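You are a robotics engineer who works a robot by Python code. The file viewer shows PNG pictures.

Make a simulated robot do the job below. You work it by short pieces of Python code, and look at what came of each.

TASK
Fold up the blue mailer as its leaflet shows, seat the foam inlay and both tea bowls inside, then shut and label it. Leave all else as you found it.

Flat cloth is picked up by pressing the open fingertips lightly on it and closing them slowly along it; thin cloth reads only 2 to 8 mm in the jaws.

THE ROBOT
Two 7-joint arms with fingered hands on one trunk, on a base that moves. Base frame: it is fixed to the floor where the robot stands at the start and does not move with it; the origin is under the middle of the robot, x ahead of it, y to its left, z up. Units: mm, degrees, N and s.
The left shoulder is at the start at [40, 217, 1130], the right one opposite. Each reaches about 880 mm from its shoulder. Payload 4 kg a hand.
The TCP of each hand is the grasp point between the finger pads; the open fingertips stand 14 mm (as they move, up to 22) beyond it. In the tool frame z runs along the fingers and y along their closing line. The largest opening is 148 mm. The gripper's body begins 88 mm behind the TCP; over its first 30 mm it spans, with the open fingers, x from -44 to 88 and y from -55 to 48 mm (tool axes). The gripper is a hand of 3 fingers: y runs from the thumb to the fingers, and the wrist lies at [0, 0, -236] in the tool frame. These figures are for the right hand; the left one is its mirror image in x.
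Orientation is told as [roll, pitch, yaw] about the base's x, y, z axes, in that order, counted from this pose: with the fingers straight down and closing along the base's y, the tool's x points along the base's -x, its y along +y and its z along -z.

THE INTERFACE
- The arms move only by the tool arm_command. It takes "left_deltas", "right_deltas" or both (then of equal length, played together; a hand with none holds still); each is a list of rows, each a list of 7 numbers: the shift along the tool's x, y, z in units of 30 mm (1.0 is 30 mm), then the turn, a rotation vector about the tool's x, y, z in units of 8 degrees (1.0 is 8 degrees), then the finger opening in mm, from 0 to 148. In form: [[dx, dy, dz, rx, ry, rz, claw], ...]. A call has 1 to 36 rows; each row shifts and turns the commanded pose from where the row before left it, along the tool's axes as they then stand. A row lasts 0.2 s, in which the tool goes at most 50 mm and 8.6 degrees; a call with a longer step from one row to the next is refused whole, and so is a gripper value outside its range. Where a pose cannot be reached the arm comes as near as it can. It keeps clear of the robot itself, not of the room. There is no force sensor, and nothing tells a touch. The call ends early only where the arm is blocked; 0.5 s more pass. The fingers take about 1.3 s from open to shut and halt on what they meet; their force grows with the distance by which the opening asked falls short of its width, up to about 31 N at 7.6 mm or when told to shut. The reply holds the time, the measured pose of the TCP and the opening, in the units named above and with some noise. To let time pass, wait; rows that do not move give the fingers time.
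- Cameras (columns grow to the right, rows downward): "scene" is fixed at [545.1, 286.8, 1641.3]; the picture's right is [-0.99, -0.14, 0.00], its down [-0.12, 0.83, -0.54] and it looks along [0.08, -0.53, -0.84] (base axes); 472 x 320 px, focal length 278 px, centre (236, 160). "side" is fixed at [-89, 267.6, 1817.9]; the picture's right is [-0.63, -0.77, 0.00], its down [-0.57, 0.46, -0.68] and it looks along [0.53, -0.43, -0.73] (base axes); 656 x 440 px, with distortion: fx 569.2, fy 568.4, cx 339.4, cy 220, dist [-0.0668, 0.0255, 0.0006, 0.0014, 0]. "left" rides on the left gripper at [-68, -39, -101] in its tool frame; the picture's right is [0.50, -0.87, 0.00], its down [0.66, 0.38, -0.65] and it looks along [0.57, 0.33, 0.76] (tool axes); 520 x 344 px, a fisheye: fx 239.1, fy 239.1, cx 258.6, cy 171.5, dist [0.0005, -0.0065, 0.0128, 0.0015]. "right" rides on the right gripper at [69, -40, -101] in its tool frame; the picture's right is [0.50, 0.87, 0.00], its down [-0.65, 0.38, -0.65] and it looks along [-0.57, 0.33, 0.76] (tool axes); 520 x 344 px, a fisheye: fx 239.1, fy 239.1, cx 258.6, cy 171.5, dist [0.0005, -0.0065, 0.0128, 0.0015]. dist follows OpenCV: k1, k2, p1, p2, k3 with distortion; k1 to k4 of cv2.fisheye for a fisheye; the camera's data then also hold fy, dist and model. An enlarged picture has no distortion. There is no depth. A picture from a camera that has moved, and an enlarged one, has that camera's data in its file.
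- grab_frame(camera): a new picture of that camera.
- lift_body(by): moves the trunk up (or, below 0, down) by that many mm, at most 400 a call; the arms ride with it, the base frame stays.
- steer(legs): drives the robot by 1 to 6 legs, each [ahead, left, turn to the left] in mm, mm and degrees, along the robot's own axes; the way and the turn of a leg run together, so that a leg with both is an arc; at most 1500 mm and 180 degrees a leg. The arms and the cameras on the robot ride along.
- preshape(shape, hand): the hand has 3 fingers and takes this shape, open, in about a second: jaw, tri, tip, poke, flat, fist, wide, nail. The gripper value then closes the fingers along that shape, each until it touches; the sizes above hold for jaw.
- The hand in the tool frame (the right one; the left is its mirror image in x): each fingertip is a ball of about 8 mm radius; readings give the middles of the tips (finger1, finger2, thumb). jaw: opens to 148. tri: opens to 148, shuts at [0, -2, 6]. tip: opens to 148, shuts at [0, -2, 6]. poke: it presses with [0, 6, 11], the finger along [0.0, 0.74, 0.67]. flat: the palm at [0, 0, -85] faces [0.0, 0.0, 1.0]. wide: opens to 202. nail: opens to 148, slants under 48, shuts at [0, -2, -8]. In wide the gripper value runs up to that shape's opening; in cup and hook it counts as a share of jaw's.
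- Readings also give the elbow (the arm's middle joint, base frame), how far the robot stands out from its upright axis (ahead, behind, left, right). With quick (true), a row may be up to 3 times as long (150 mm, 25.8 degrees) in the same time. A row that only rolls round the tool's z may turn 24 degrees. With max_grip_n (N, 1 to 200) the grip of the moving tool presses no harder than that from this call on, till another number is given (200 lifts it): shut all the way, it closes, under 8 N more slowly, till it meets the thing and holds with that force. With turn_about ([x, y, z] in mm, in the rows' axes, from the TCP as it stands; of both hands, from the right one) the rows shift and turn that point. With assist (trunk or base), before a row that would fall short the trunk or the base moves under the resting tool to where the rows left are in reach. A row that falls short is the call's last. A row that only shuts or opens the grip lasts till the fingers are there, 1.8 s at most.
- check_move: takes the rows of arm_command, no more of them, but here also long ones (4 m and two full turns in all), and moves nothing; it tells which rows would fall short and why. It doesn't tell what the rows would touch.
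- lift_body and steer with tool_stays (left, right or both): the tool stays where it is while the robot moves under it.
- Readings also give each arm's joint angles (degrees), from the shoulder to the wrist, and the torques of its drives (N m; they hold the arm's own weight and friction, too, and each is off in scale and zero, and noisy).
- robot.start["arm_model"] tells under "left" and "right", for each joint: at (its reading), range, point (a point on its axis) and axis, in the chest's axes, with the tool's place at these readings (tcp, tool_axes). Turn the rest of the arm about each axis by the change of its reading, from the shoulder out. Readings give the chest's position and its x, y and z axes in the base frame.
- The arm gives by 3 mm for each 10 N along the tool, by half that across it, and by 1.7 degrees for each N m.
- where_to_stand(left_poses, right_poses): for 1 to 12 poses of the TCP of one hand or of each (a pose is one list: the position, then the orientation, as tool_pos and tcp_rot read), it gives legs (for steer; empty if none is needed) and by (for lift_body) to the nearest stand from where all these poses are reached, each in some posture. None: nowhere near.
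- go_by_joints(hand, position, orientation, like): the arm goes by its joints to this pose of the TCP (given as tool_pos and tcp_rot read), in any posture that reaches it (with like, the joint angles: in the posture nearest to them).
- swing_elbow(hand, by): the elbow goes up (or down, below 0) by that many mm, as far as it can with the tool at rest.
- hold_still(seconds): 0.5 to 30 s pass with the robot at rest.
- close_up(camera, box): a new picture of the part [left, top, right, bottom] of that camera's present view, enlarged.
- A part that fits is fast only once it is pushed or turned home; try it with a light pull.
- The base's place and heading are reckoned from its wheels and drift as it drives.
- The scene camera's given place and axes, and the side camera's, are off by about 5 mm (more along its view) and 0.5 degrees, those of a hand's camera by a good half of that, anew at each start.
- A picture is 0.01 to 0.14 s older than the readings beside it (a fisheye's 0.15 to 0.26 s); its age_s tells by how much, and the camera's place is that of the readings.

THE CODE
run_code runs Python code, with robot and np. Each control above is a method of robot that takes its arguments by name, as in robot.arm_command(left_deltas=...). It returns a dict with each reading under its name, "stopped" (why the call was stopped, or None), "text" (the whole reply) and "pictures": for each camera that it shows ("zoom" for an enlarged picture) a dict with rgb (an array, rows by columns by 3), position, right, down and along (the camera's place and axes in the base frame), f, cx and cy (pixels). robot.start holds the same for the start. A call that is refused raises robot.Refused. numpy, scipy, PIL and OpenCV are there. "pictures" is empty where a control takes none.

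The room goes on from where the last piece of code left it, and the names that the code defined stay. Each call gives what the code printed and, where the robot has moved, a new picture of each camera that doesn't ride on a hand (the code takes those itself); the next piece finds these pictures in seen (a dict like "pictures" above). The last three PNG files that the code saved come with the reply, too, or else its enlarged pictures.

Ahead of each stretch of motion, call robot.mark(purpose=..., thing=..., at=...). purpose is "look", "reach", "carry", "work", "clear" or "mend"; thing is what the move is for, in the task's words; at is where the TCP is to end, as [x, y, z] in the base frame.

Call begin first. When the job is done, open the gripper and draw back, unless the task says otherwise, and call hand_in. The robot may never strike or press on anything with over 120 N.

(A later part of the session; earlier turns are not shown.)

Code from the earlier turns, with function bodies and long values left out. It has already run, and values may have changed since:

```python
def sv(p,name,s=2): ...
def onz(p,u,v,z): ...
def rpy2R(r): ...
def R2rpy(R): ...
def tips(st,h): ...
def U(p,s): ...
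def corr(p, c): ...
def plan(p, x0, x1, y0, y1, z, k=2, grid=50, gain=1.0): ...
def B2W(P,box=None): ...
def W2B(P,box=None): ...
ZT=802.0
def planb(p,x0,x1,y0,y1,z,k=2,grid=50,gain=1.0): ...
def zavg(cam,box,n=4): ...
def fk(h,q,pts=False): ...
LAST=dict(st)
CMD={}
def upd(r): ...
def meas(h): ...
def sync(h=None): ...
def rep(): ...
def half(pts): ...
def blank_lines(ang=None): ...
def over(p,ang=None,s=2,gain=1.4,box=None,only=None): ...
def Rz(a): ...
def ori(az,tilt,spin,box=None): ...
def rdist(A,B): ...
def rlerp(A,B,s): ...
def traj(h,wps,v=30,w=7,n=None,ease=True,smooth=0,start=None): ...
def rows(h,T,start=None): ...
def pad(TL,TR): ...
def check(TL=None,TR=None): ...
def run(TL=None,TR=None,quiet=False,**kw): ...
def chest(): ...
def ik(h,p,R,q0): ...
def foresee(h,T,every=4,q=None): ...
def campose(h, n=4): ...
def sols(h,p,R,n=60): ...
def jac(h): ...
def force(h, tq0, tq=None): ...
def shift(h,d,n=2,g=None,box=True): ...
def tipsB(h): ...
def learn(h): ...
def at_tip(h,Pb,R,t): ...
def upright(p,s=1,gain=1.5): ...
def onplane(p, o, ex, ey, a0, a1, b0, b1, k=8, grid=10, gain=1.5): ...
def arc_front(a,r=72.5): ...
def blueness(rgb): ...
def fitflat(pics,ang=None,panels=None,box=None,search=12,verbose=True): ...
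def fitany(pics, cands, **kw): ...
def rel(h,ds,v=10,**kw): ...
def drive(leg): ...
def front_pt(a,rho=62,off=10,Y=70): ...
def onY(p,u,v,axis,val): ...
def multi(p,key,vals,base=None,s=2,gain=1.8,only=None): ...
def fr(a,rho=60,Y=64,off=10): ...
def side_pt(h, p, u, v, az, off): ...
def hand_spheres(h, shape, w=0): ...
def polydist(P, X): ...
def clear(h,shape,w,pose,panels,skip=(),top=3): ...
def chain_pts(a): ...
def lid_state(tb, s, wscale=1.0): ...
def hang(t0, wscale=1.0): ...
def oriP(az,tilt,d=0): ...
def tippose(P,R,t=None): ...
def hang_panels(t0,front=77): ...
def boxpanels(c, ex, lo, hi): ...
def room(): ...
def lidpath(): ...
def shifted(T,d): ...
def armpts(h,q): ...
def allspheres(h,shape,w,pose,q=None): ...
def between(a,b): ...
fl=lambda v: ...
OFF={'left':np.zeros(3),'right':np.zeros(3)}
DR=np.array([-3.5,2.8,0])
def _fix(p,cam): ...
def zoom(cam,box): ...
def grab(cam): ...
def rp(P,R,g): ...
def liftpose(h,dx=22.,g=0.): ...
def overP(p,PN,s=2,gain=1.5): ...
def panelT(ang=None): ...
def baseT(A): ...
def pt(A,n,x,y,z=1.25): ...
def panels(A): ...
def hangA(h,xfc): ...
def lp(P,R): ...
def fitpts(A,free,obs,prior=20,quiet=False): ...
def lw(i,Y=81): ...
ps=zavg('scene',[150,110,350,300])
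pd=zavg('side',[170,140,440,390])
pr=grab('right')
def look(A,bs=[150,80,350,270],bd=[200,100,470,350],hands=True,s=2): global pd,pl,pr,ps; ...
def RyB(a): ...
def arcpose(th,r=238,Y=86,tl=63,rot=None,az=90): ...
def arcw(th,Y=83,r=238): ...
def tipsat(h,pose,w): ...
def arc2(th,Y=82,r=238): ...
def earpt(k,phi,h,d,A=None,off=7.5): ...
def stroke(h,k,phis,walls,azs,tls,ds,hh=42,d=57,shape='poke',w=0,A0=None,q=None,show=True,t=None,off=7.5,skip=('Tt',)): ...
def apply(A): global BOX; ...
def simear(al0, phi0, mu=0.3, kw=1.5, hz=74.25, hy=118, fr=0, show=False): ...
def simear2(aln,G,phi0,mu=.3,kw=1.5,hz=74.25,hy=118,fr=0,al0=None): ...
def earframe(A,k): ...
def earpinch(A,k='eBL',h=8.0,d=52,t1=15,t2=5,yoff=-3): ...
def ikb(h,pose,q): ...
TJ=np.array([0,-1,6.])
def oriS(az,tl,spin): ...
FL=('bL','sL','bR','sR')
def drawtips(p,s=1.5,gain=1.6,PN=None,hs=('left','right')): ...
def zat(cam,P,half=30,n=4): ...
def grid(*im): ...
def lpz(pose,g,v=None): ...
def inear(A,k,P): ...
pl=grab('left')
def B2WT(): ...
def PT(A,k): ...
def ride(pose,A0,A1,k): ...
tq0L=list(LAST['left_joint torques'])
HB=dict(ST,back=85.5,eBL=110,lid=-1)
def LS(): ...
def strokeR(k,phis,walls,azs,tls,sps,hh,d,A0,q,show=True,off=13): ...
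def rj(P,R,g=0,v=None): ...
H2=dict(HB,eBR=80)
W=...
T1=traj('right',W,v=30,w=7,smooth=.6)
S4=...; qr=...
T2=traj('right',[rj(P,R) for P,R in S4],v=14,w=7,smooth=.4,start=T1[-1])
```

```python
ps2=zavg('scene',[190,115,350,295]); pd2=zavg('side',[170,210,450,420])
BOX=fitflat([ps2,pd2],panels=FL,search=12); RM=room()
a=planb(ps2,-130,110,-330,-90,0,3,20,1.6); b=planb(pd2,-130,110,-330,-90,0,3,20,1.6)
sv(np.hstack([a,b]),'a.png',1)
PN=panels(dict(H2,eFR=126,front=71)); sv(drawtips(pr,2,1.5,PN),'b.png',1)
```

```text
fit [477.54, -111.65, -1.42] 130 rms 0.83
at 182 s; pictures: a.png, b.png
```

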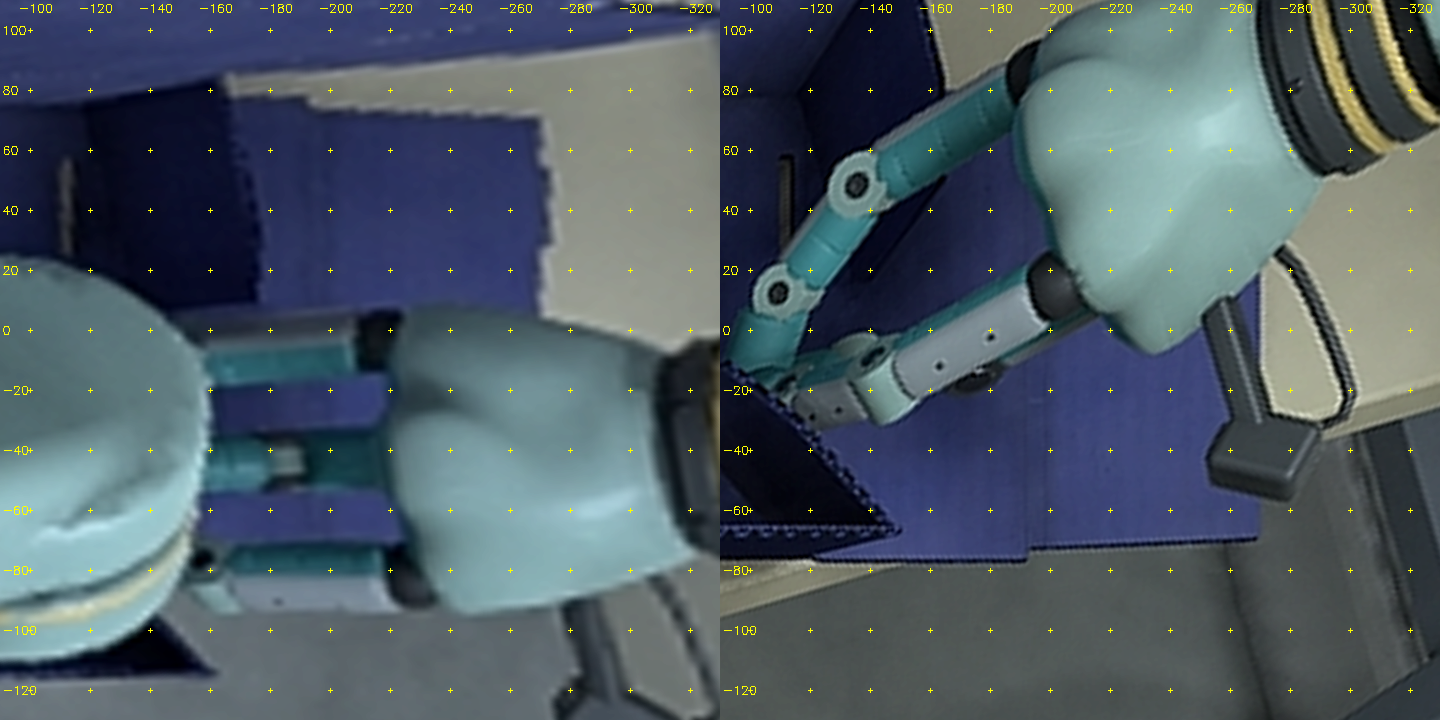

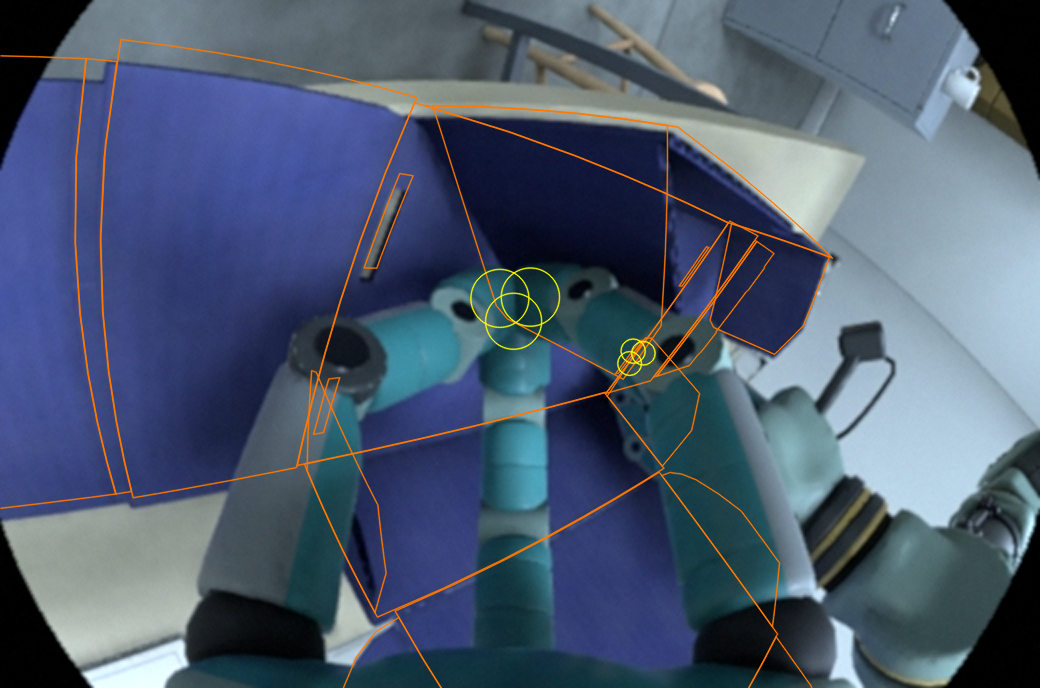

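```python
ur=U(pr,2)
obs=[(('sR',-78,-191,2.5),ur(107,63)),(('sR',78,-191,2.5),ur(131,506)),(('base',-24,-109,2.5),ur(372,280)),(('base',-24,-113.5,2.5),ur(359,281)),(('base',-56,-113.5,2.5),ur(393,189)),(('front',-149,-114.5),ur(672,135)),(('back',149,-114.5),ur(372,625))]
A=fitpts(dict(H2,eFR=126,front=72),['x','y','z','front'],obs)
def table_poly(): 
    return W2B([[364-.25*(y+120)+DR[0],y+DR[1],ZT] for y in (-700,400)]+[[950,400,ZT],[950,-700,ZT]])
print(table_poly()[:2], np.interp([-300,-100],table_poly()[:2,1],table_poly()[:2,0]))
def tabclear(h,w,pose,shape='jaw'):
    C,r_,tg=hand_spheres(h,shape,w); X=W2B(pose[0]+C@pose[1].T); E=table_poly(); t=(E[1]-E[0])[:2]; t/=np.linalg.norm(t); n=np.array([-t[1],t[0]])
    out=np.maximum((X[:,:2]-E[0,:2])@n,0); d=np.hypot(out,np.maximum(X[:,2],0))-r_; i=d.argmin(); return round(float(d[i]),1),tg[i]
def sidepose(sy,sig,at,X,fy,az,tl,w=None,off=9.25,gap=2.5,spin=None):
    m='L' if sy>0 else 'R'; A={'s'+m:sig,'a'+m:min(at,90),'b'+m:max(at-90,0)}
    F=pt(A,'b'+m,X,sy*fy,1.25-off); R=ori(-sy*az,tl,(180 if sy>0 else 0) if spin is None else spin)
    if w is None: 
        L=(118+9.25+gap-abs(F[1]))/np.cos(np.radians(tl)); w=2*(L/1.5-8)
    rho=max(8+w/2,8); return (B2W(F)-R@[0,rho/2,5.5],R),w,A,F
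H3=dict(H2,eFR=66,eBR=80,front=72)
plan_=[(0,0,-63,256,-125,68,0,26),(5,0,-63,256,-125,68,0,17),(15,0,-58,256,-120,68,0,15),(30,0,-45,255,-110,66,0,13),(45,0,-28,254,-100,61,0,11),(60,0,-14,252,-93,50,0,10),(75,0,-6,250,-90,39,0,9.5),(90,0,-3,248,-90,30,0,9.25),(90,20,-3,247,-90,30,30,9.25),(90,40,-3,247,-90,30,58,9.25),(90,60,-3,247,-90,29,76,9.25),(90,75,-3,247,-90,28,None,9.25),(90,90,-3,247,-90,25,None,9.25),(90,110,-3,247,-90,18,None,9.25),(90,135,-3,247,-90,10,None,9.25),(90,150,-3,247,-90,6,None,9.25),(90,165,-3,247,-90,3,None,9.25),(90,178,-3,247,-90,0,None,9.25)]
q=np.array(LAST['right_joint angles']); L_=LS()
for sig,at,X,fy,az,tl,w,off in plan_:
    pose,w,As,F=sidepose(-1,sig,at,X,fy,az,tl,w,off); A_=dict(H3,**As)
    if sig>50: A_.update(eFR=90,eBR=90)
    if at>80: A_.update(front=85)
    q,e,el=ik('right',pose[0],pose[1],q)
    print(sig,at,F.round(0),round(w),q.round(0),round(e,1),clear('right','jaw',w,pose,panels(A_),[('At',('bR',)),('Bt',('bR',))],3),tabclear('right',w,pose),between(allspheres('right','jaw',w,pose,q),L_))
```

```text
{'x': 3.8, 'y': -1.6, 'z': 1.1, 'front': 69.4} res mm [0.9 0.9 0.7 0.3 0.3 0.4 0.7]
[[  42.5 -584.7    0. ]
 [-259.7  508.2    0. ]] [-36.3 -91.6]
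0 0 [ -63. -256.  -25.] 0 [  67.   74. -122.  115. -110.  -25.  143.] 0.1 [(-72.3, 'cam', 'table'), (-2.8, 'Bd', 'bR'), (55.4, 'At', 'aR')] (2.3, 'Bt') (306.5, 'At', 'Bp')
5 0 [ -63. -257.   -4.] 0 [  70.   77. -123.  118. -112.  -22.  145.] 0.0 [(-51.2, 'cam', 'table'), (-6.3, 'Bd', 'bR'), (51.5, 'At', 'aR')] (2.5, 'Bt') (302.6, 'At', 'Bp')
15 0 [ -58. -255.   22.] 0 [  89.   75. -139.  117. -127.  -24.  167.] 0.0 [(-22.0, 'cam', 'table'), (-4.8, 'Bd', 'bR'), (50.2, 'At', 'aR')] (8.5, 'Tt') (294.5, 'At', 'body')
30 0 [ -45. -243.   58.] 0 [ 111.   69. -147.  119. -129.  -27.  172.] 118.3 [(-1.5, 'Bd', 'bR'), (26.2, 'cam', 'table'), (48.2, 'At', 'aR')] (33.1, 'Tm') (273.3, 'At', 'body')
45 0 [ -28. -222.   90.] 0 [ 129.   61. -147.  125. -127.  -26.  172.] 247.3 [(1.0, 'Bd', 'bR'), (47.0, 'At', 'aR'), (53.4, 'At', 'sR')] (64.8, 'Tm') (245.9, 'At', 'body')
60 0 [ -14. -194.  112.] 0 [ 140.   44. -147.  129. -114.  -24.  172.] 273.6 [(1.1, 'Bd', 'bR'), (44.9, 'Tt', 'aR'), (51.0, 'Tt', 'sR')] (96.7, 'Tt') (213.6, 'Bd', 'wrist')
75 0 [  -6. -161.  126.] 0 [ 142.   30. -147.  128.  -98.  -16.  172.] 194.3 [(1.1, 'Ad', 'bR'), (42.2, 'Tt', 'aR'), (48.3, 'Tt', 'sR')] (111.9, 'Tt') (174.6, 'Am', 'wrist')
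90 0 [  -3. -127.  131.] 0 [ 138.   23. -147.  125.  -90.   -1.  164.] 89.5 [(1.6, 'Bd', 'bR'), (39.2, 'Tt', 'aR'), (45.4, 'Tt', 'sR')] (118.1, 'Tt') (133.1, 'Am', 'wrist')
90 20 [  -3. -108.  130.] 30 [ 136.   22. -147.  123.  -90.   -1.  164.] 81.1 [(3.2, 'Ad', 'bR'), (29.2, 'Tt', 'aR'), (33.4, 'Tt', 'sR')] (104.4, 'Tt') (119.3, 'Am', 'wrist')
90 40 [ -3. -89. 123.] 58 [ 134.   19. -147.  122.  -90.   -1.  164.] 74.9 [(5.0, 'Ad', 'bR'), (18.5, 'Tt', 'aR'), (18.8, 'Tt', 'sR')] (86.9, 'Tt') (109.7, 'Am', 'wrist')
90 60 [ -3. -74. 110.] 76 [ 131.   16. -147.  120.  -90.   -1.  165.] 71.8 [(5.8, 'Ad', 'bR'), (7.1, 'Tt', 'aR'), (7.1, 'Tt', 'sR')] (68.4, 'Tt') (99.1, 'At', 'body')
90 75 [ -3. -66.  98.] 80 [ 116.   30. -134.  110.  -66.   35.  134.] 0.0 [(2.3, 'Tt', 'sR'), (5.8, 'Ad', 'bR'), (6.5, 'Tt', 'aR')] (55.5, 'Tt') (93.9, 'At', 'body')
90 90 [ -3. -62.  84.] 84 [ 116.   27. -136.  110.  -67.   34.  138.] 0.0 [(2.3, 'Tt', 'sR'), (5.5, 'Bd', 'bR'), (6.6, 'Tt', 'eFR')] (43.5, 'Tt') (93.4, 'At', 'body')
90 110 [ -3. -62.  66.] 79 [ 117.   20. -139.  108.  -70.   36.  143.] 0.0 [(2.3, 'Tt', 'sR'), (4.9, 'Bd', 'bR'), (6.5, 'Tt', 'eFR')] (35.5, 'Tt') (91.6, 'body', 'wrist')
90 135 [ -3. -70.  46.] 65 [ 117.   14. -142.  106.  -73.   39.  147.] 0.0 [(2.4, 'Tt', 'sR'), (3.8, 'Ad', 'bR'), (6.3, 'Tt', 'eFR')] (26.8, 'Tt') (72.1, 'fore', 'wrist')
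90 150 [ -3. -79.  36.] 52 [ 117.   11. -143.  106.  -74.   41.  149.] 0.0 [(2.4, 'Tt', 'sR'), (3.0, 'Bd', 'bR'), (6.3, 'Tt', 'eFR')] (22.1, 'Tt') (60.4, 'fore', 'wrist')
90 165 [ -3. -90.  29.] 37 [ 117.   10. -144.  105.  -76.   43.  150.] 0.0 [(1.9, 'Bd', 'bR'), (2.5, 'Tt', 'sR'), (6.2, 'Tt', 'eFR')] (18.2, 'Tt') (54.4, 'fore', 'wrist')
90 178 [  -3. -101.   25.] 23 [ 117.    8. -144.  104.  -77.   45.  150.] 0.0 [(0.9, 'Ad', 'bR'), (2.5, 'Tt', 'sR'), (4.7, 'At', 'eFR')] (16.6, 'Tt') (48.7, 'fore', 'wrist')
at 182 s; pictures: none, as the robot has not moved
```

```python
BIAS={'right':np.array([3.8,-1.6,1.1]),'left':np.zeros(3)}
p=zavg('scene',[240,60,340,128]); p2=zavg('scene',[270,220,370,288])
def edgepts(p,rows):
    out=[]
    for v in rows:
        im=p['rgb'].astype(float)[v-1:v+2].mean(0); y=im[:,0]-im[:,2]; s=np.convolve(y,np.ones(3)/3,'same'); 
        g=-(s[4:]-s[:-4]); g[:150]=0; u=int(g.argmax())+2; out.append(W2B(onz(p,u,v,ZT))[:2].round(1))
    return np.array(out)
print(edgepts(p,[60,120,180,240,300]),edgepts(p2,[200,250,300]))
sv(np.hstack([p['rgb'],p2['rgb']]),'a.png',1.3)
```

```text
[[  22.5 -629.2]
 [  44.8 -540.1]
 [ -12.9 -471.4]
 [   3.1 -394.6]
 [ -73.9 -339.2]] [[-275.4  165.3]
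 [-123.5  221.8]
 [-277.2  223.9]]
at 182 s; pictures: a.png
```

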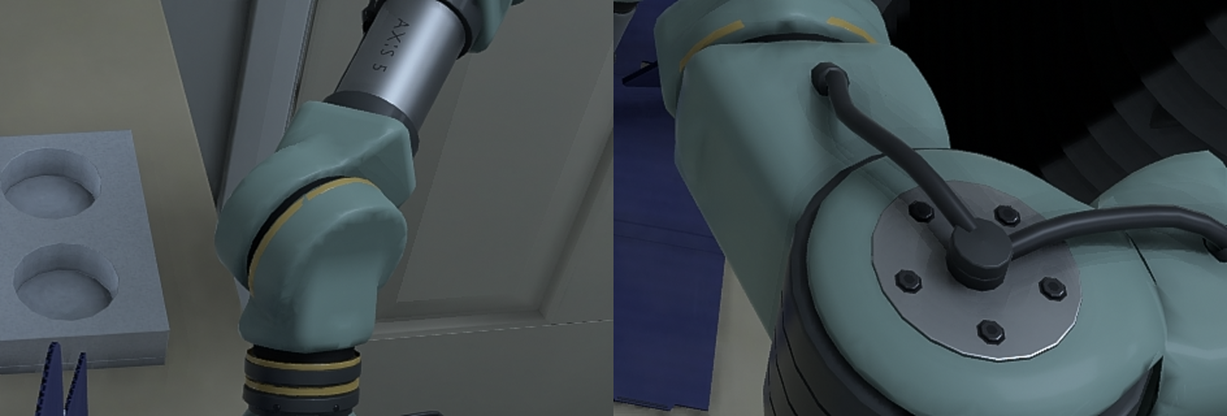

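```python
EDGE=B2W([[-112.5+.287*600,-600,0],[-112.5-.287*400,400,0]])
def table_poly(): return W2B(np.vstack([EDGE,[[950,400,ZT],[950,-700,ZT]]]))
def cmdw(h,pose,g,v=None):
    w=(pose[0]+Rz(BOX[2])@BIAS[h]-OFF[h],pose[1],g); return w+(v,) if v else w
def real(h,p): return p-Rz(BOX[2])@BIAS[h]+OFF[h]
OFF['right']=np.array([0.,-.3,1.])
def rj(P,R,g=0,v=None): return cmdw('right',tippose(P,R,TJ),g,v)
plan_=[(0,0,-63,255,-106,62,0,24),(5,0,-63,255,-106,62,0,17),(15,0,-58,255,-104,62,0,15),(30,0,-45,255,-98,62,0,13),(45,0,-28,254,-93,58,0,11),(60,0,-14,252,-90,49,0,10),(75,0,-6,250,-90,39,0,9.5),(90,0,-3,248,-90,30,0,9.25),(90,20,-3,247,-90,30,30,9.25),(90,40,-3,247,-90,30,58,9.25),(90,60,-3,247,-90,29,76,9.25),(90,75,-3,247,-90,28,None,9.25),(90,90,-3,247,-90,25,None,9.25),(90,110,-3,247,-90,18,None,9.25),(90,135,-3,247,-90,10,None,9.25),(90,150,-3,247,-90,6,None,9.25),(90,165,-3,247,-90,3,None,9.25),(90,178,-3,247,-90,0,None,9.25)]
Rs=ori(-106,62,-10)
W=[rj([-32,-135,44],ori(-84,38,0)),rj([-42,-185,48],ori(-92,42,-2)),rj([-62,-255,44],ori(-100,52,-6)),rj([-80,-296,14],ori(-104,59,-9),v=22),rj([-80,-290,-20],Rs,v=16),rj([-64,-258,-25],Rs,v=14)]
T1=traj('right',W,v=30,w=7,smooth=.6); print(len(T1),check(None,T1))
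q=np.array(LAST['right_joint angles'])
for p,R,g in T1:
    q,e,el=ik('right',p,R,q); pr_=(real('right',p),R); print(W2B(pr_[0]+R@TJ).round(0),q.round(0),round(e,1),[c for c in clear('right','jaw',0,pr_,panels(H3),(),4) if c[2]!='table'][:2],tabclear('right',0,pr_))
for sig,at,X,fy,az,tl,w,off in plan_:
    pose,w,As,F=sidepose(-1,sig,at,X,fy,az,tl,w,off,spin=(az+90)*.6); A_=dict(H3,**As)
    if sig>50: A_.update(eFR=90,eBR=90)
    if at>80: A_.update(front=85)
    q,e,el=ik('right',pose[0],pose[1],q)
    print(sig,at,F.round(0),round(w),q.round(0),round(e,1),[c for c in clear('right','jaw',w,pose,panels(A_),[('At',('bR',)),('Bt',('bR',))],4) if c[2]!='table'][:2],tabclear('right',w,pose),between(allspheres('right','jaw',w,pose,q),L_)[0])
```

```text
16 every row is in reach
right fingertips at the last pose, as now bent (base frame): [[406.0, -367.0, 781.0], [416.0, -369.0, 782.0], [411.0, -372.0, 774.0]]
[-40. -97.  39.] [  88.   45. -106.  110.  -85.   52.  132.] 0.2 [(-8.3, 'Tm', 'eFR'), (20.3, 'Bm', 'eBR')] (28.6, 'Tt')
[ -36. -117.   42.] [  88.   48. -105.  110.  -84.   52.  127.] 0.0 [(-9.0, 'Td', 'eFR'), (11.6, 'Bm', 'eBR')] (31.1, 'Tt')
[ -34. -144.   45.] [  87.   53. -105.  112.  -83.   52.  123.] 0.0 [(-10.1, 'Bd', 'eFR'), (23.3, 'Bm', 'eBR')] (33.8, 'Tt')
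[ -39. -170.   47.] [  86.   58. -104.  114.  -82.   50.  120.] 0.0 [(17.0, 'Bt', 'eFR'), (33.3, 'Tt', 'sR')] (35.8, 'Tt')
[ -45. -197.   47.] [  83.   64. -103.  115.  -79.   48.  114.] 0.0 [(33.6, 'Tt', 'bR'), (33.7, 'Tt', 'aR')] (36.1, 'Tt')
[ -53. -223.   46.] [  79.   70. -101.  115.  -72.   45.  106.] 0.0 [(32.0, 'Tt', 'bR'), (40.9, 'Tt', 'aR')] (34.8, 'Tt')
[ -60. -248.   43.] [ 75.  75. -99. 114. -64.  44.  95.] 0.1 [(29.5, 'Tt', 'bR'), (56.3, 'At', 'aR')] (36.3, 'Tt')
[ -67. -267.   35.] [ 70.  78. -97. 113. -56.  43.  85.] 0.1 [(21.3, 'Tt', 'bR'), (66.6, 'At', 'aR')] (36.3, 'Tt')
[ -74. -282.   24.] [ 65.  80. -95. 111. -48.  42.  75.] 0.1 [(16.0, 'Tt', 'bR'), (76.4, 'At', 'aR')] (37.1, 'Bt')
[ -79. -293.   12.] [ 60.  80. -94. 108. -40.  42.  65.] 0.0 [(18.9, 'Bt', 'bR'), (85.1, 'At', 'aR')] (38.6, 'Bt')
[ -80. -293.   -1.] [ 57.  80. -94. 107. -35.  41.  58.] 0.0 [(15.1, 'Bt', 'bR'), (84.3, 'At', 'aR')] (36.0, 'Bd')
[ -80. -290.  -15.] [ 53.  78. -93. 105. -30.  40.  53.] 0.0 [(15.5, 'Bt', 'bR'), (82.1, 'At', 'aR')] (32.9, 'Bm')
[ -76. -282.  -21.] [ 52.  77. -93. 105. -29.  38.  52.] 0.2 [(12.6, 'Bd', 'bR'), (74.9, 'At', 'aR')] (26.1, 'Bm')
[ -70. -271.  -23.] [ 53.  75. -93. 105. -30.  36.  54.] 0.0 [(5.9, 'Bd', 'bR'), (64.1, 'At', 'aR')] (17.3, 'Bm')
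[ -66. -262.  -24.] [ 54.  74. -93. 105. -30.  35.  56.] 0.1 [(-0.9, 'Bd', 'bR'), (56.4, 'At', 'aR')] (10.7, 'Bm')
[ -64. -258.  -25.] [ 54.  74. -94. 105. -30.  34.  56.] 0.0 [(-3.8, 'Bd', 'bR'), (52.9, 'At', 'aR')] (7.6, 'Bm')
0 0 [ -63. -255.  -23.] 0 [ 53.  74. -93. 106. -30.  33.  56.] 0.0 [(-3.0, 'Bm', 'bR'), (53.0, 'At', 'aR')] (6.0, 'Bm') 304.9
5 0 [ -63. -256.   -4.] 0 [ 56.  75. -94. 108. -32.  33.  59.] 0.0 [(-5.5, 'Bd', 'bR'), (50.2, 'At', 'aR')] (9.6, 'Bd') 301.7
15 0 [ -58. -254.   22.] 0 [ 62.  76. -96. 109. -36.  37.  65.] 0.0 [(-2.9, 'Bd', 'bR'), (49.4, 'At', 'aR')] (15.3, 'Tt') 293.6
30 0 [ -45. -243.   58.] 0 [ 70.  74. -97. 107. -43.  46.  72.] 0.0 [(-0.3, 'Ad', 'bR'), (48.9, 'At', 'aR')] (39.0, 'Tm') 273.5
45 0 [ -28. -222.   90.] 0 [ 80.  69. -99. 106. -51.  52.  83.] 0.0 [(0.5, 'Ad', 'bR'), (47.6, 'At', 'aR')] (67.5, 'Tm') 246.0
60 0 [ -14. -194.  112.] 0 [  92.   62. -105.  108.  -62.   55.   99.] 0.0 [(1.0, 'Ad', 'bR'), (45.0, 'Tt', 'aR')] (96.8, 'Tt') 213.5
75 0 [  -6. -161.  126.] 0 [ 103.   54. -112.  110.  -72.   54.  117.] 0.0 [(1.1, 'Ad', 'bR'), (42.2, 'Tt', 'aR')] (111.9, 'Tt') 174.6
90 0 [  -3. -127.  131.] 0 [ 110.   44. -117.  111.  -78.   55.  130.] 0.0 [(1.6, 'Bd', 'bR'), (39.2, 'Tt', 'aR')] (118.1, 'Tt') 133.1
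90 20 [  -3. -108.  130.] 30 [ 109.   42. -117.  111.  -79.   54.  133.] 0.0 [(3.2, 'Ad', 'bR'), (29.2, 'Tt', 'aR')] (104.4, 'Tt') 119.3
90 40 [ -3. -89. 123.] 58 [ 108.   40. -117.  111.  -80.   52.  135.] 0.0 [(5.0, 'Ad', 'bR'), (18.5, 'Tt', 'aR')] (86.9, 'Tt') 109.7
90 60 [ -3. -74. 110.] 76 [ 107.   38. -118.  111.  -82.   50.  138.] 0.0 [(5.8, 'Ad', 'bR'), (7.1, 'Tt', 'aR')] (68.4, 'Tt') 99.1
90 75 [ -3. -66.  98.] 80 [ 106.   36. -119.  110.  -84.   49.  140.] 0.0 [(2.3, 'Tt', 'sR'), (5.8, 'Ad', 'bR')] (55.5, 'Tt') 93.9
90 90 [ -3. -62.  84.] 84 [ 106.   33. -120.  110.  -86.   49.  143.] 0.0 [(2.3, 'Tt', 'sR'), (5.5, 'Bd', 'bR')] (43.5, 'Tt') 93.4
90 110 [ -3. -62.  66.] 79 [ 107.   28. -124.  108.  -89.   52.  148.] 0.0 [(2.3, 'Tt', 'sR'), (4.9, 'Bd', 'bR')] (35.5, 'Tt') 91.6
90 135 [ -3. -70.  46.] 65 [ 109.   22. -127.  106.  -92.   56.  150.] 0.0 [(2.4, 'Tt', 'sR'), (3.8, 'Ad', 'bR')] (26.8, 'Tt') 72.1
90 150 [ -3. -79.  36.] 52 [ 109.   19. -129.  106.  -92.   58.  151.] 0.0 [(2.4, 'Tt', 'sR'), (3.0, 'Bd', 'bR')] (22.1, 'Tt') 60.4
90 165 [ -3. -90.  29.] 37 [ 109.   18. -130.  105.  -93.   59.  152.] 0.0 [(1.9, 'Bd', 'bR'), (2.5, 'Tt', 'sR')] (18.2, 'Tt') 54.4
90 178 [  -3. -101.   25.] 23 [ 110.   16. -131.  104.  -94.   61.  152.] 0.0 [(0.9, 'Ad', 'bR'), (2.5, 'Tt', 'sR')] (16.6, 'Tt') 48.7
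at 182 s; pictures: scene, side
```

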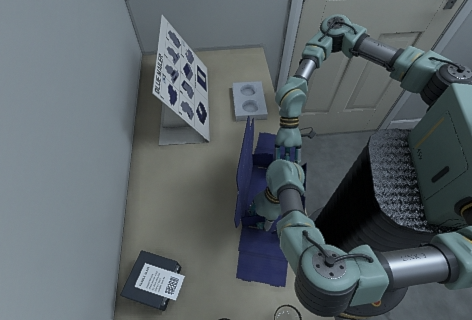

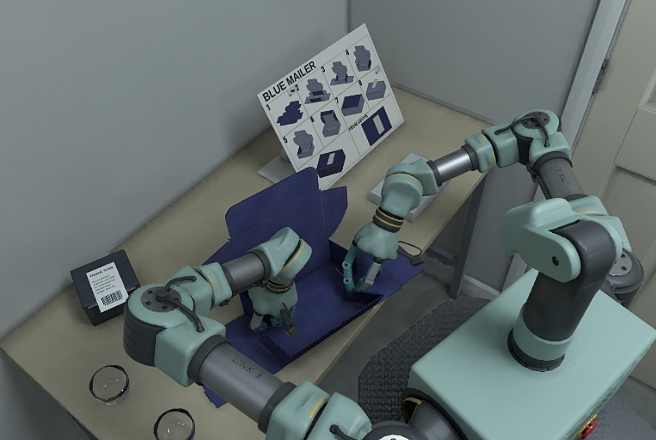

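```python
W=[rj([-32,-135,44],ori(-84,38,0)),rj([-42,-185,48],ori(-92,42,-2)),rj([-62,-255,44],ori(-100,52,-6)),rj([-80,-294,14],ori(-104,59,-9),v=22),rj([-80,-288,-22],Rs,v=16),rj([-70,-267,-28],Rs,v=14)]
T1=traj('right',W,v=30,w=7,smooth=.6)
TL=traj('left',[(CMD['left'][0]+[0,0,-4],None,0)],n=5)
robot.mark(purpose='reach',thing='mailer right side wall',at=fl(T1[-1][0]))
run(TL,T1); learn('right'); print(force('left',tq0L),W2B(tips(LAST,'right'))-BIAS['right'])
def shiftA(A,h): return dict(A,x=A.get('x',0)+BIAS[h][0],y=A.get('y',0)+BIAS[h][1],z=A.get('z',0)+BIAS[h][2])
def look2(A,P=None,half=(45,60),gain=1.8):
    global ps,pd,pl,pr
    P=B2W([0,-170,40]) if P is None else B2W(P)
    ps=zat('scene',P,half[0]); pd=zat('side',P,half[1]); pl=grab('left'); pr=grab('right')
    f=lambda p,s,A,g: over(p,False,s,g) if A is False else overP(p,panels(A),s,g)
    sv(f(ps,2,A,gain),'a.png',1); sv(f(pd,1.5,A,gain),'b.png',1)
    sv(np.vstack([f(pl,2,A and shiftA(A,'left'),1.5),f(pr,2,A and shiftA(A,'right'),1.5)]),'c.png',1)
look2(H3,half=(55,80))
```

```text
left box [27.1 92.8 14.3] err [-1.3 -2.  14.4] [ 0.1 -0.5 -0.1] w 5.8 q [  94.   22. -113.  105. -131.   92.  165.] tq [6.72, -1.23, 0.74, -0.19, 0.68, -0.73, -0.02]
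right box [ -67.9 -273.2  -23.2] err [-0.3 -0.3  1. ] [-0.1 -0.2  0.1] w 0.0 q [ 52.  75. -92. 106. -31.  35.  55.] tq [9.53, 9.45, 5.32, 2.97, 0.34, 0.35, 0.03]
t 186.2 stopped None
[-3.5  2.7 27.8] [[ -74.9 -264.5  -25.2]
 [ -65.3 -266.3  -24.1]
 [ -70.6 -268.8  -30.9]]
at 186 s; pictures: scene, side, a.png, b.png, c.png
```

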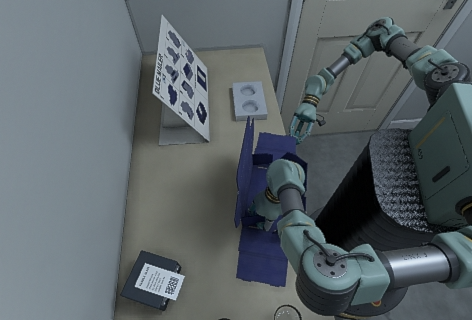

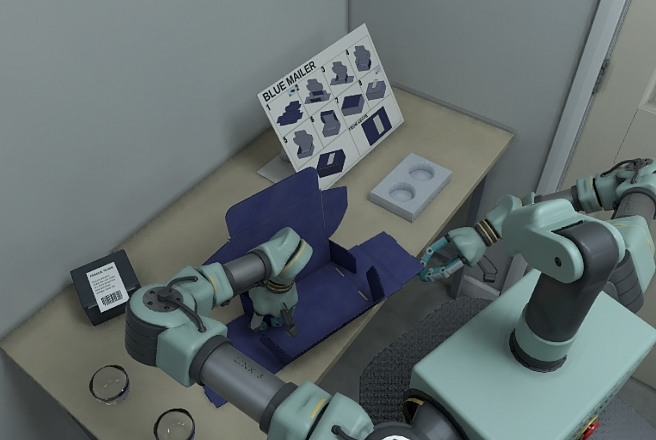

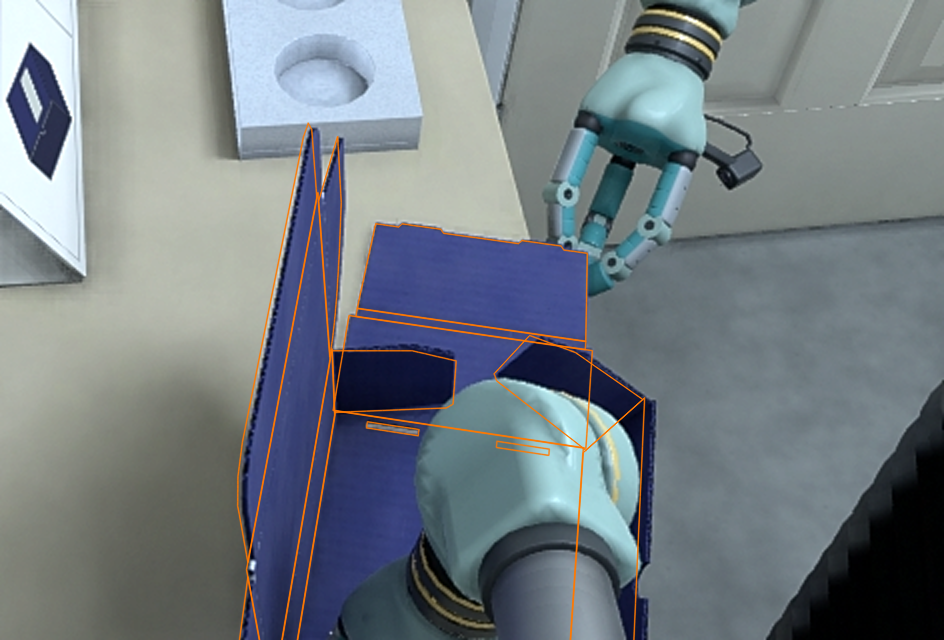

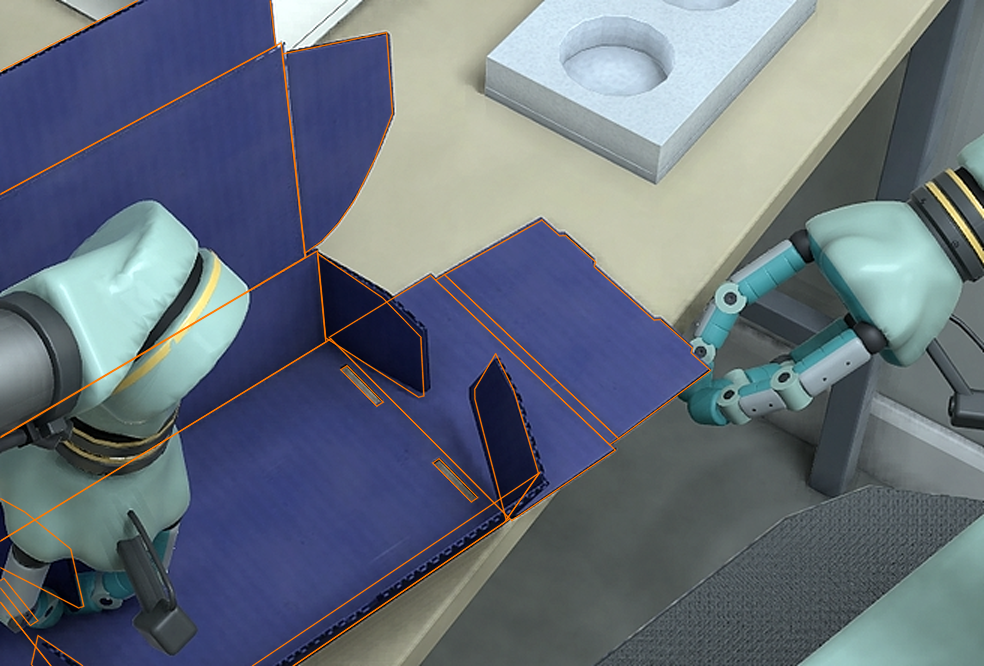

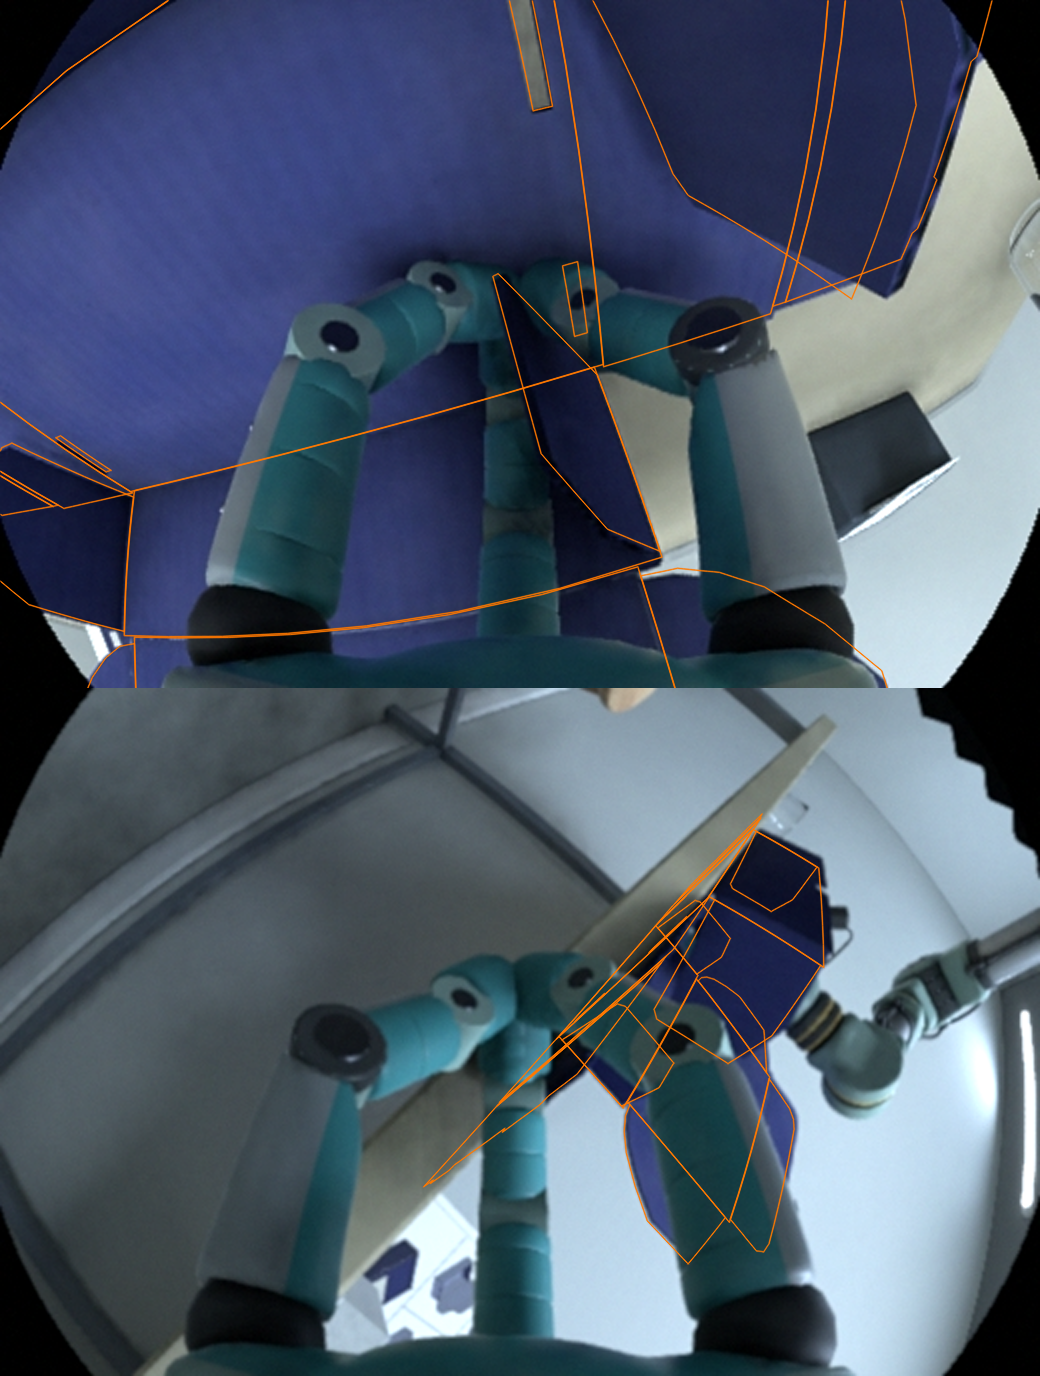

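```python
def sidew(sy,h,row,v=None,spin=None):
    sig,at,X,fy,az,tl,w,off=row
    sp=(az+90)*.6; sp=sp if sy<0 else 180-sp
    pose,w,As,F=sidepose(sy,sig,at,X,fy,az,tl,w,off,spin=sp if spin is None else spin); return cmdw(h,pose,w,v)
rows_=[(0,0,-63,256,-106,62,0,24),(5,0,-63,256,-106,62,0,17),(15,0,-59,255,-104,62,0,15),(30,0,-45,255,-98,62,0,13),(45,0,-28,254,-93,58,0,11)]
T=traj('right',[sidew(-1,'right',r_,v) for r_,v in zip(rows_,(8,9,11,14,16))],w=6,smooth=.4); print(len(T),check(None,T))
robot.mark(purpose='work',thing='mailer right side wall',at=fl(T[-1][0]))
run(None,T)
H3.update(front=68)
look2(dict(H3,sR=45),half=(55,80))
```

```text
14 every row is in reach
right fingertips at the last pose, as now bent (base frame): [[443.0, -334.0, 891.0], [453.0, -335.0, 891.0], [448.0, -339.0, 884.0]]
left box [27.2 92.7 14.3] err [-1.2 -2.1 14.4] [ 0.1 -0.5 -0.1] w 5.8 q [  94.   22. -113.  105. -131.   92.  165.] tq [6.85, -1.68, 0.86, -0.23, 0.64, -0.72, -0.01]
right box [ -24.9 -230.1   88.9] err [-0.7 -0.1 -0.4] [-0.1 -0.2 -0. ] w 0.0 q [ 80.  69. -98. 106. -52.  52.  84.] tq [12.78, 2.2, 7.11, 1.74, 0.69, 0.17, 0.07]
t 189.4 stopped None
at 189 s; pictures: scene, side, a.png, b.png, c.png
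```

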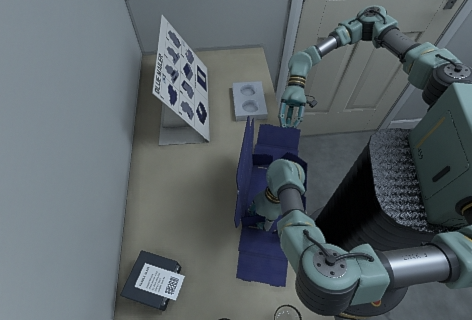

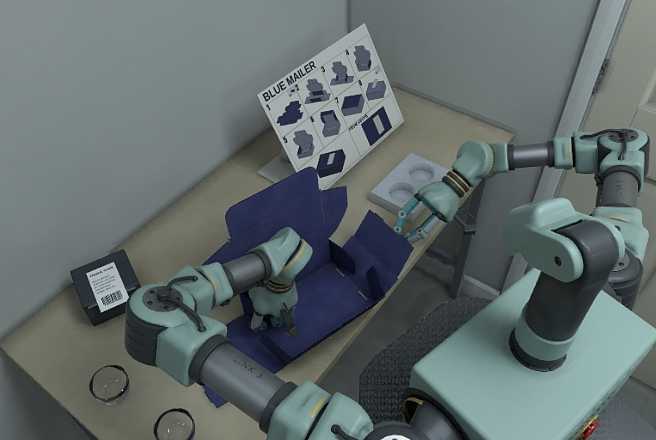

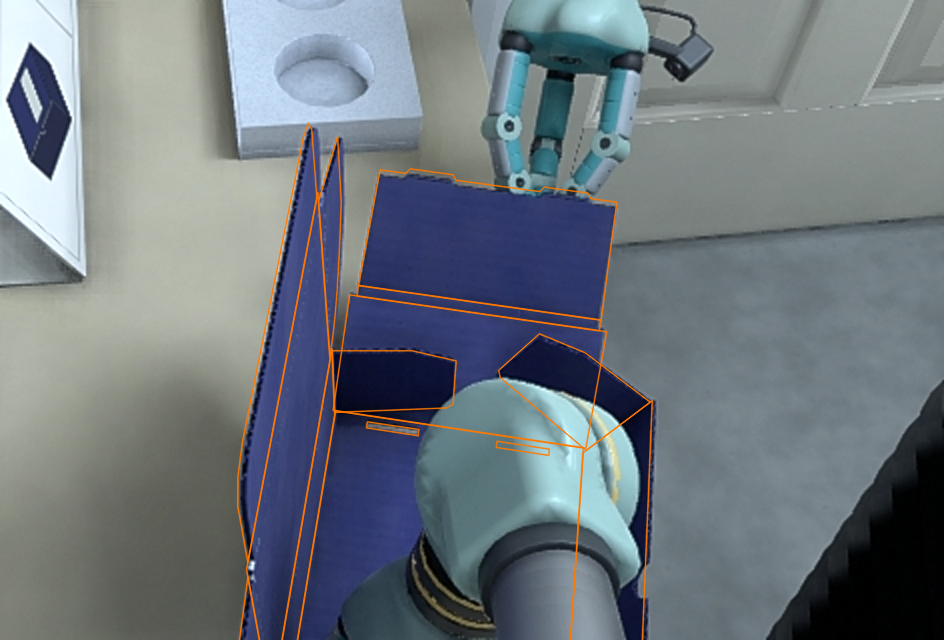

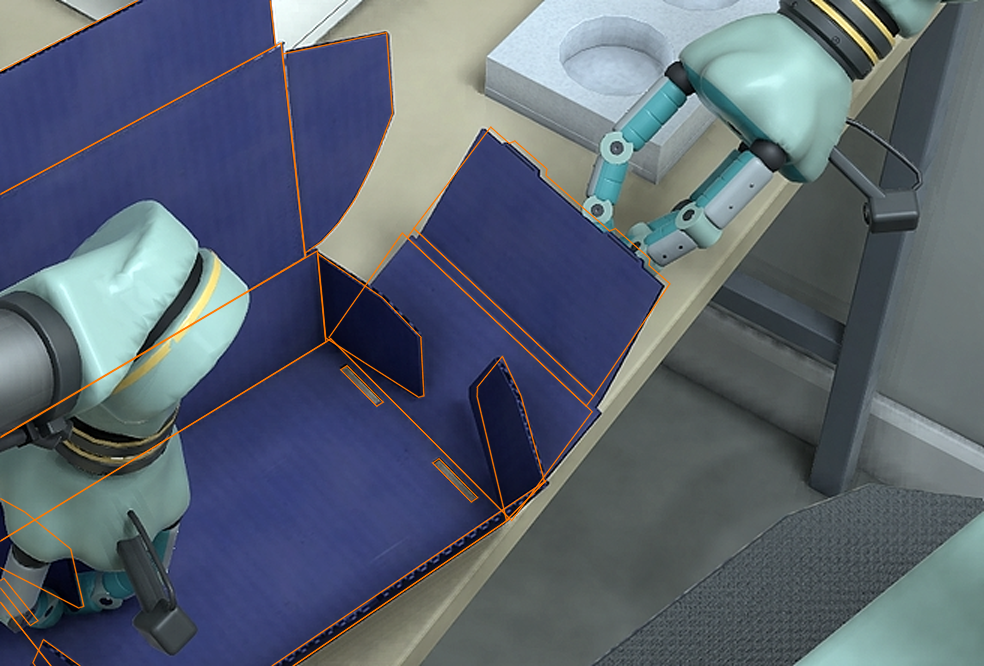

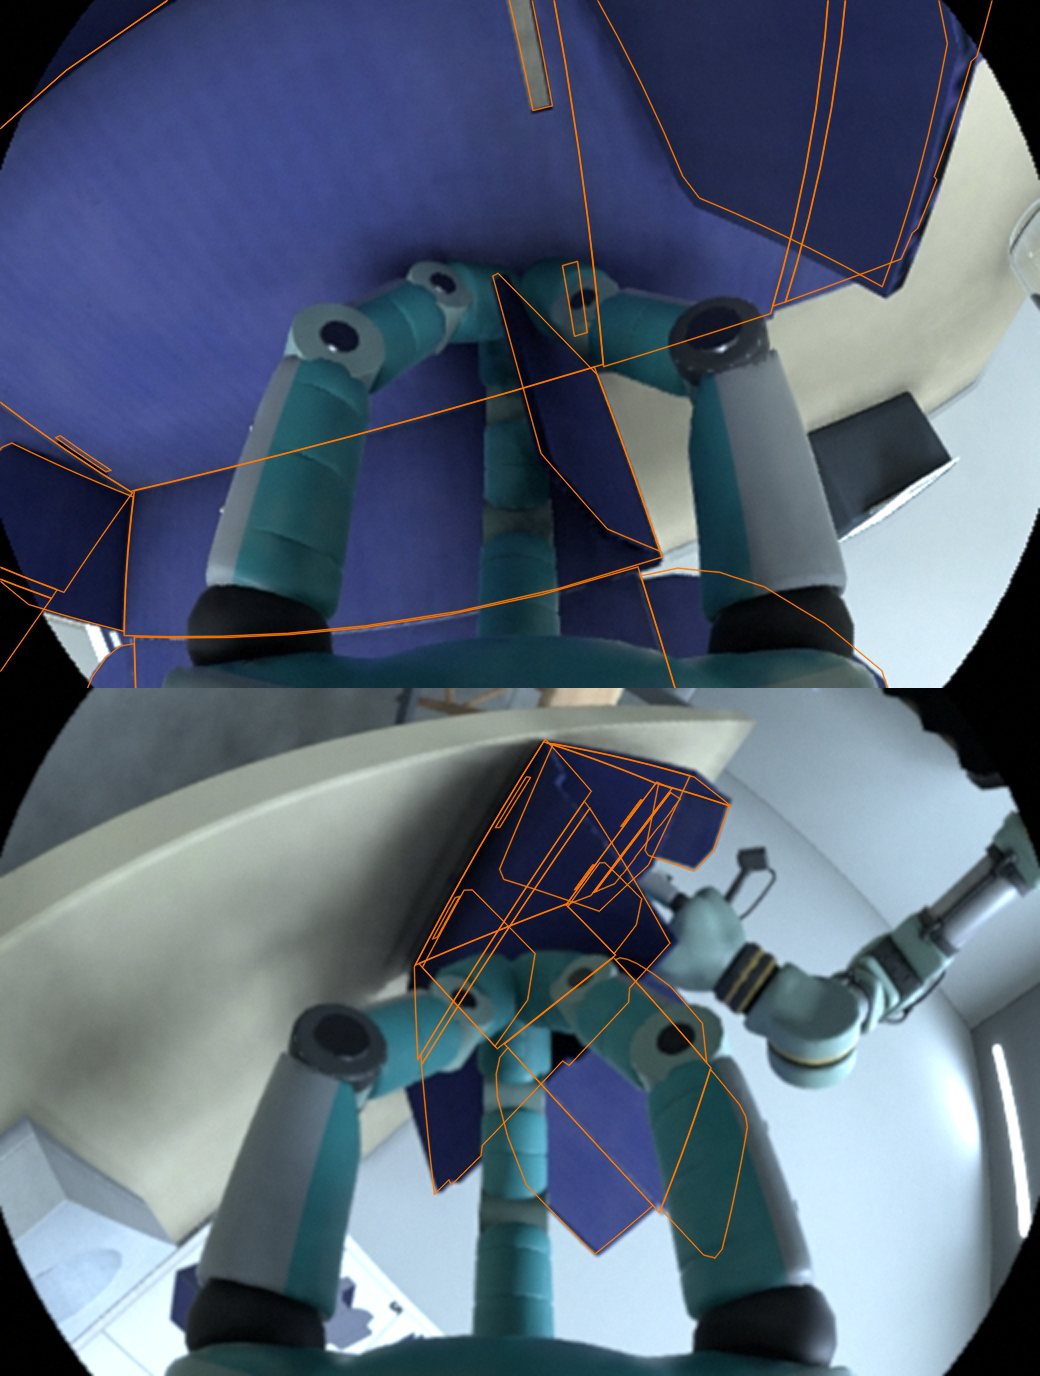

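```python
rows_=[(60,0,-14,252,-90,49,0,10),(75,0,-6,250,-90,39,0,9.5),(88,2,-3,248,-90,31,0,9.25),(90,20,-3,247,-90,30,28,9.25),(90,40,-3,247,-90,30,56,9.25)]
T=traj('right',[sidew(-1,'right',r_,v) for r_,v in zip(rows_,(15,15,13,7,7))],w=6,smooth=.4); print(len(T),check(None,T))
robot.mark(purpose='work',thing='mailer right side wall',at=fl(T[-1][0]))
run(None,T)
look2(dict(H3,sR=90,aR=40,eBR=90,eFR=95),P=[0,-110,60],half=(45,60))
```

```text
15 every row is in reach
right fingertips at the last pose, as now bent (base frame): [[471.0, -215.0, 918.0], [481.0, -215.0, 918.0], [476.0, -222.0, 914.0]]
left box [27.2 92.7 14.2] err [-1.2 -2.1 14.3] [ 0.1 -0.6 -0.1] w 5.8 q [  94.   22. -113.  105. -131.   92.  165.] tq [7.04, -1.49, 0.93, -0.22, 0.65, -0.72, 0.01]
right box [   1.8 -110.2  120.3] err [ 0.7 -1.5  1.3] [ 0.2 -0.1 -0.1] w 66.7 q [ 104.   42. -111.  111.  -85.   57.  136.] tq [15.41, -1.7, 6.98, 0.27, 0.3, -0.35, -0.06]
t 192.9 stopped None
at 193 s; pictures: scene, side, a.png, b.png, c.png
```

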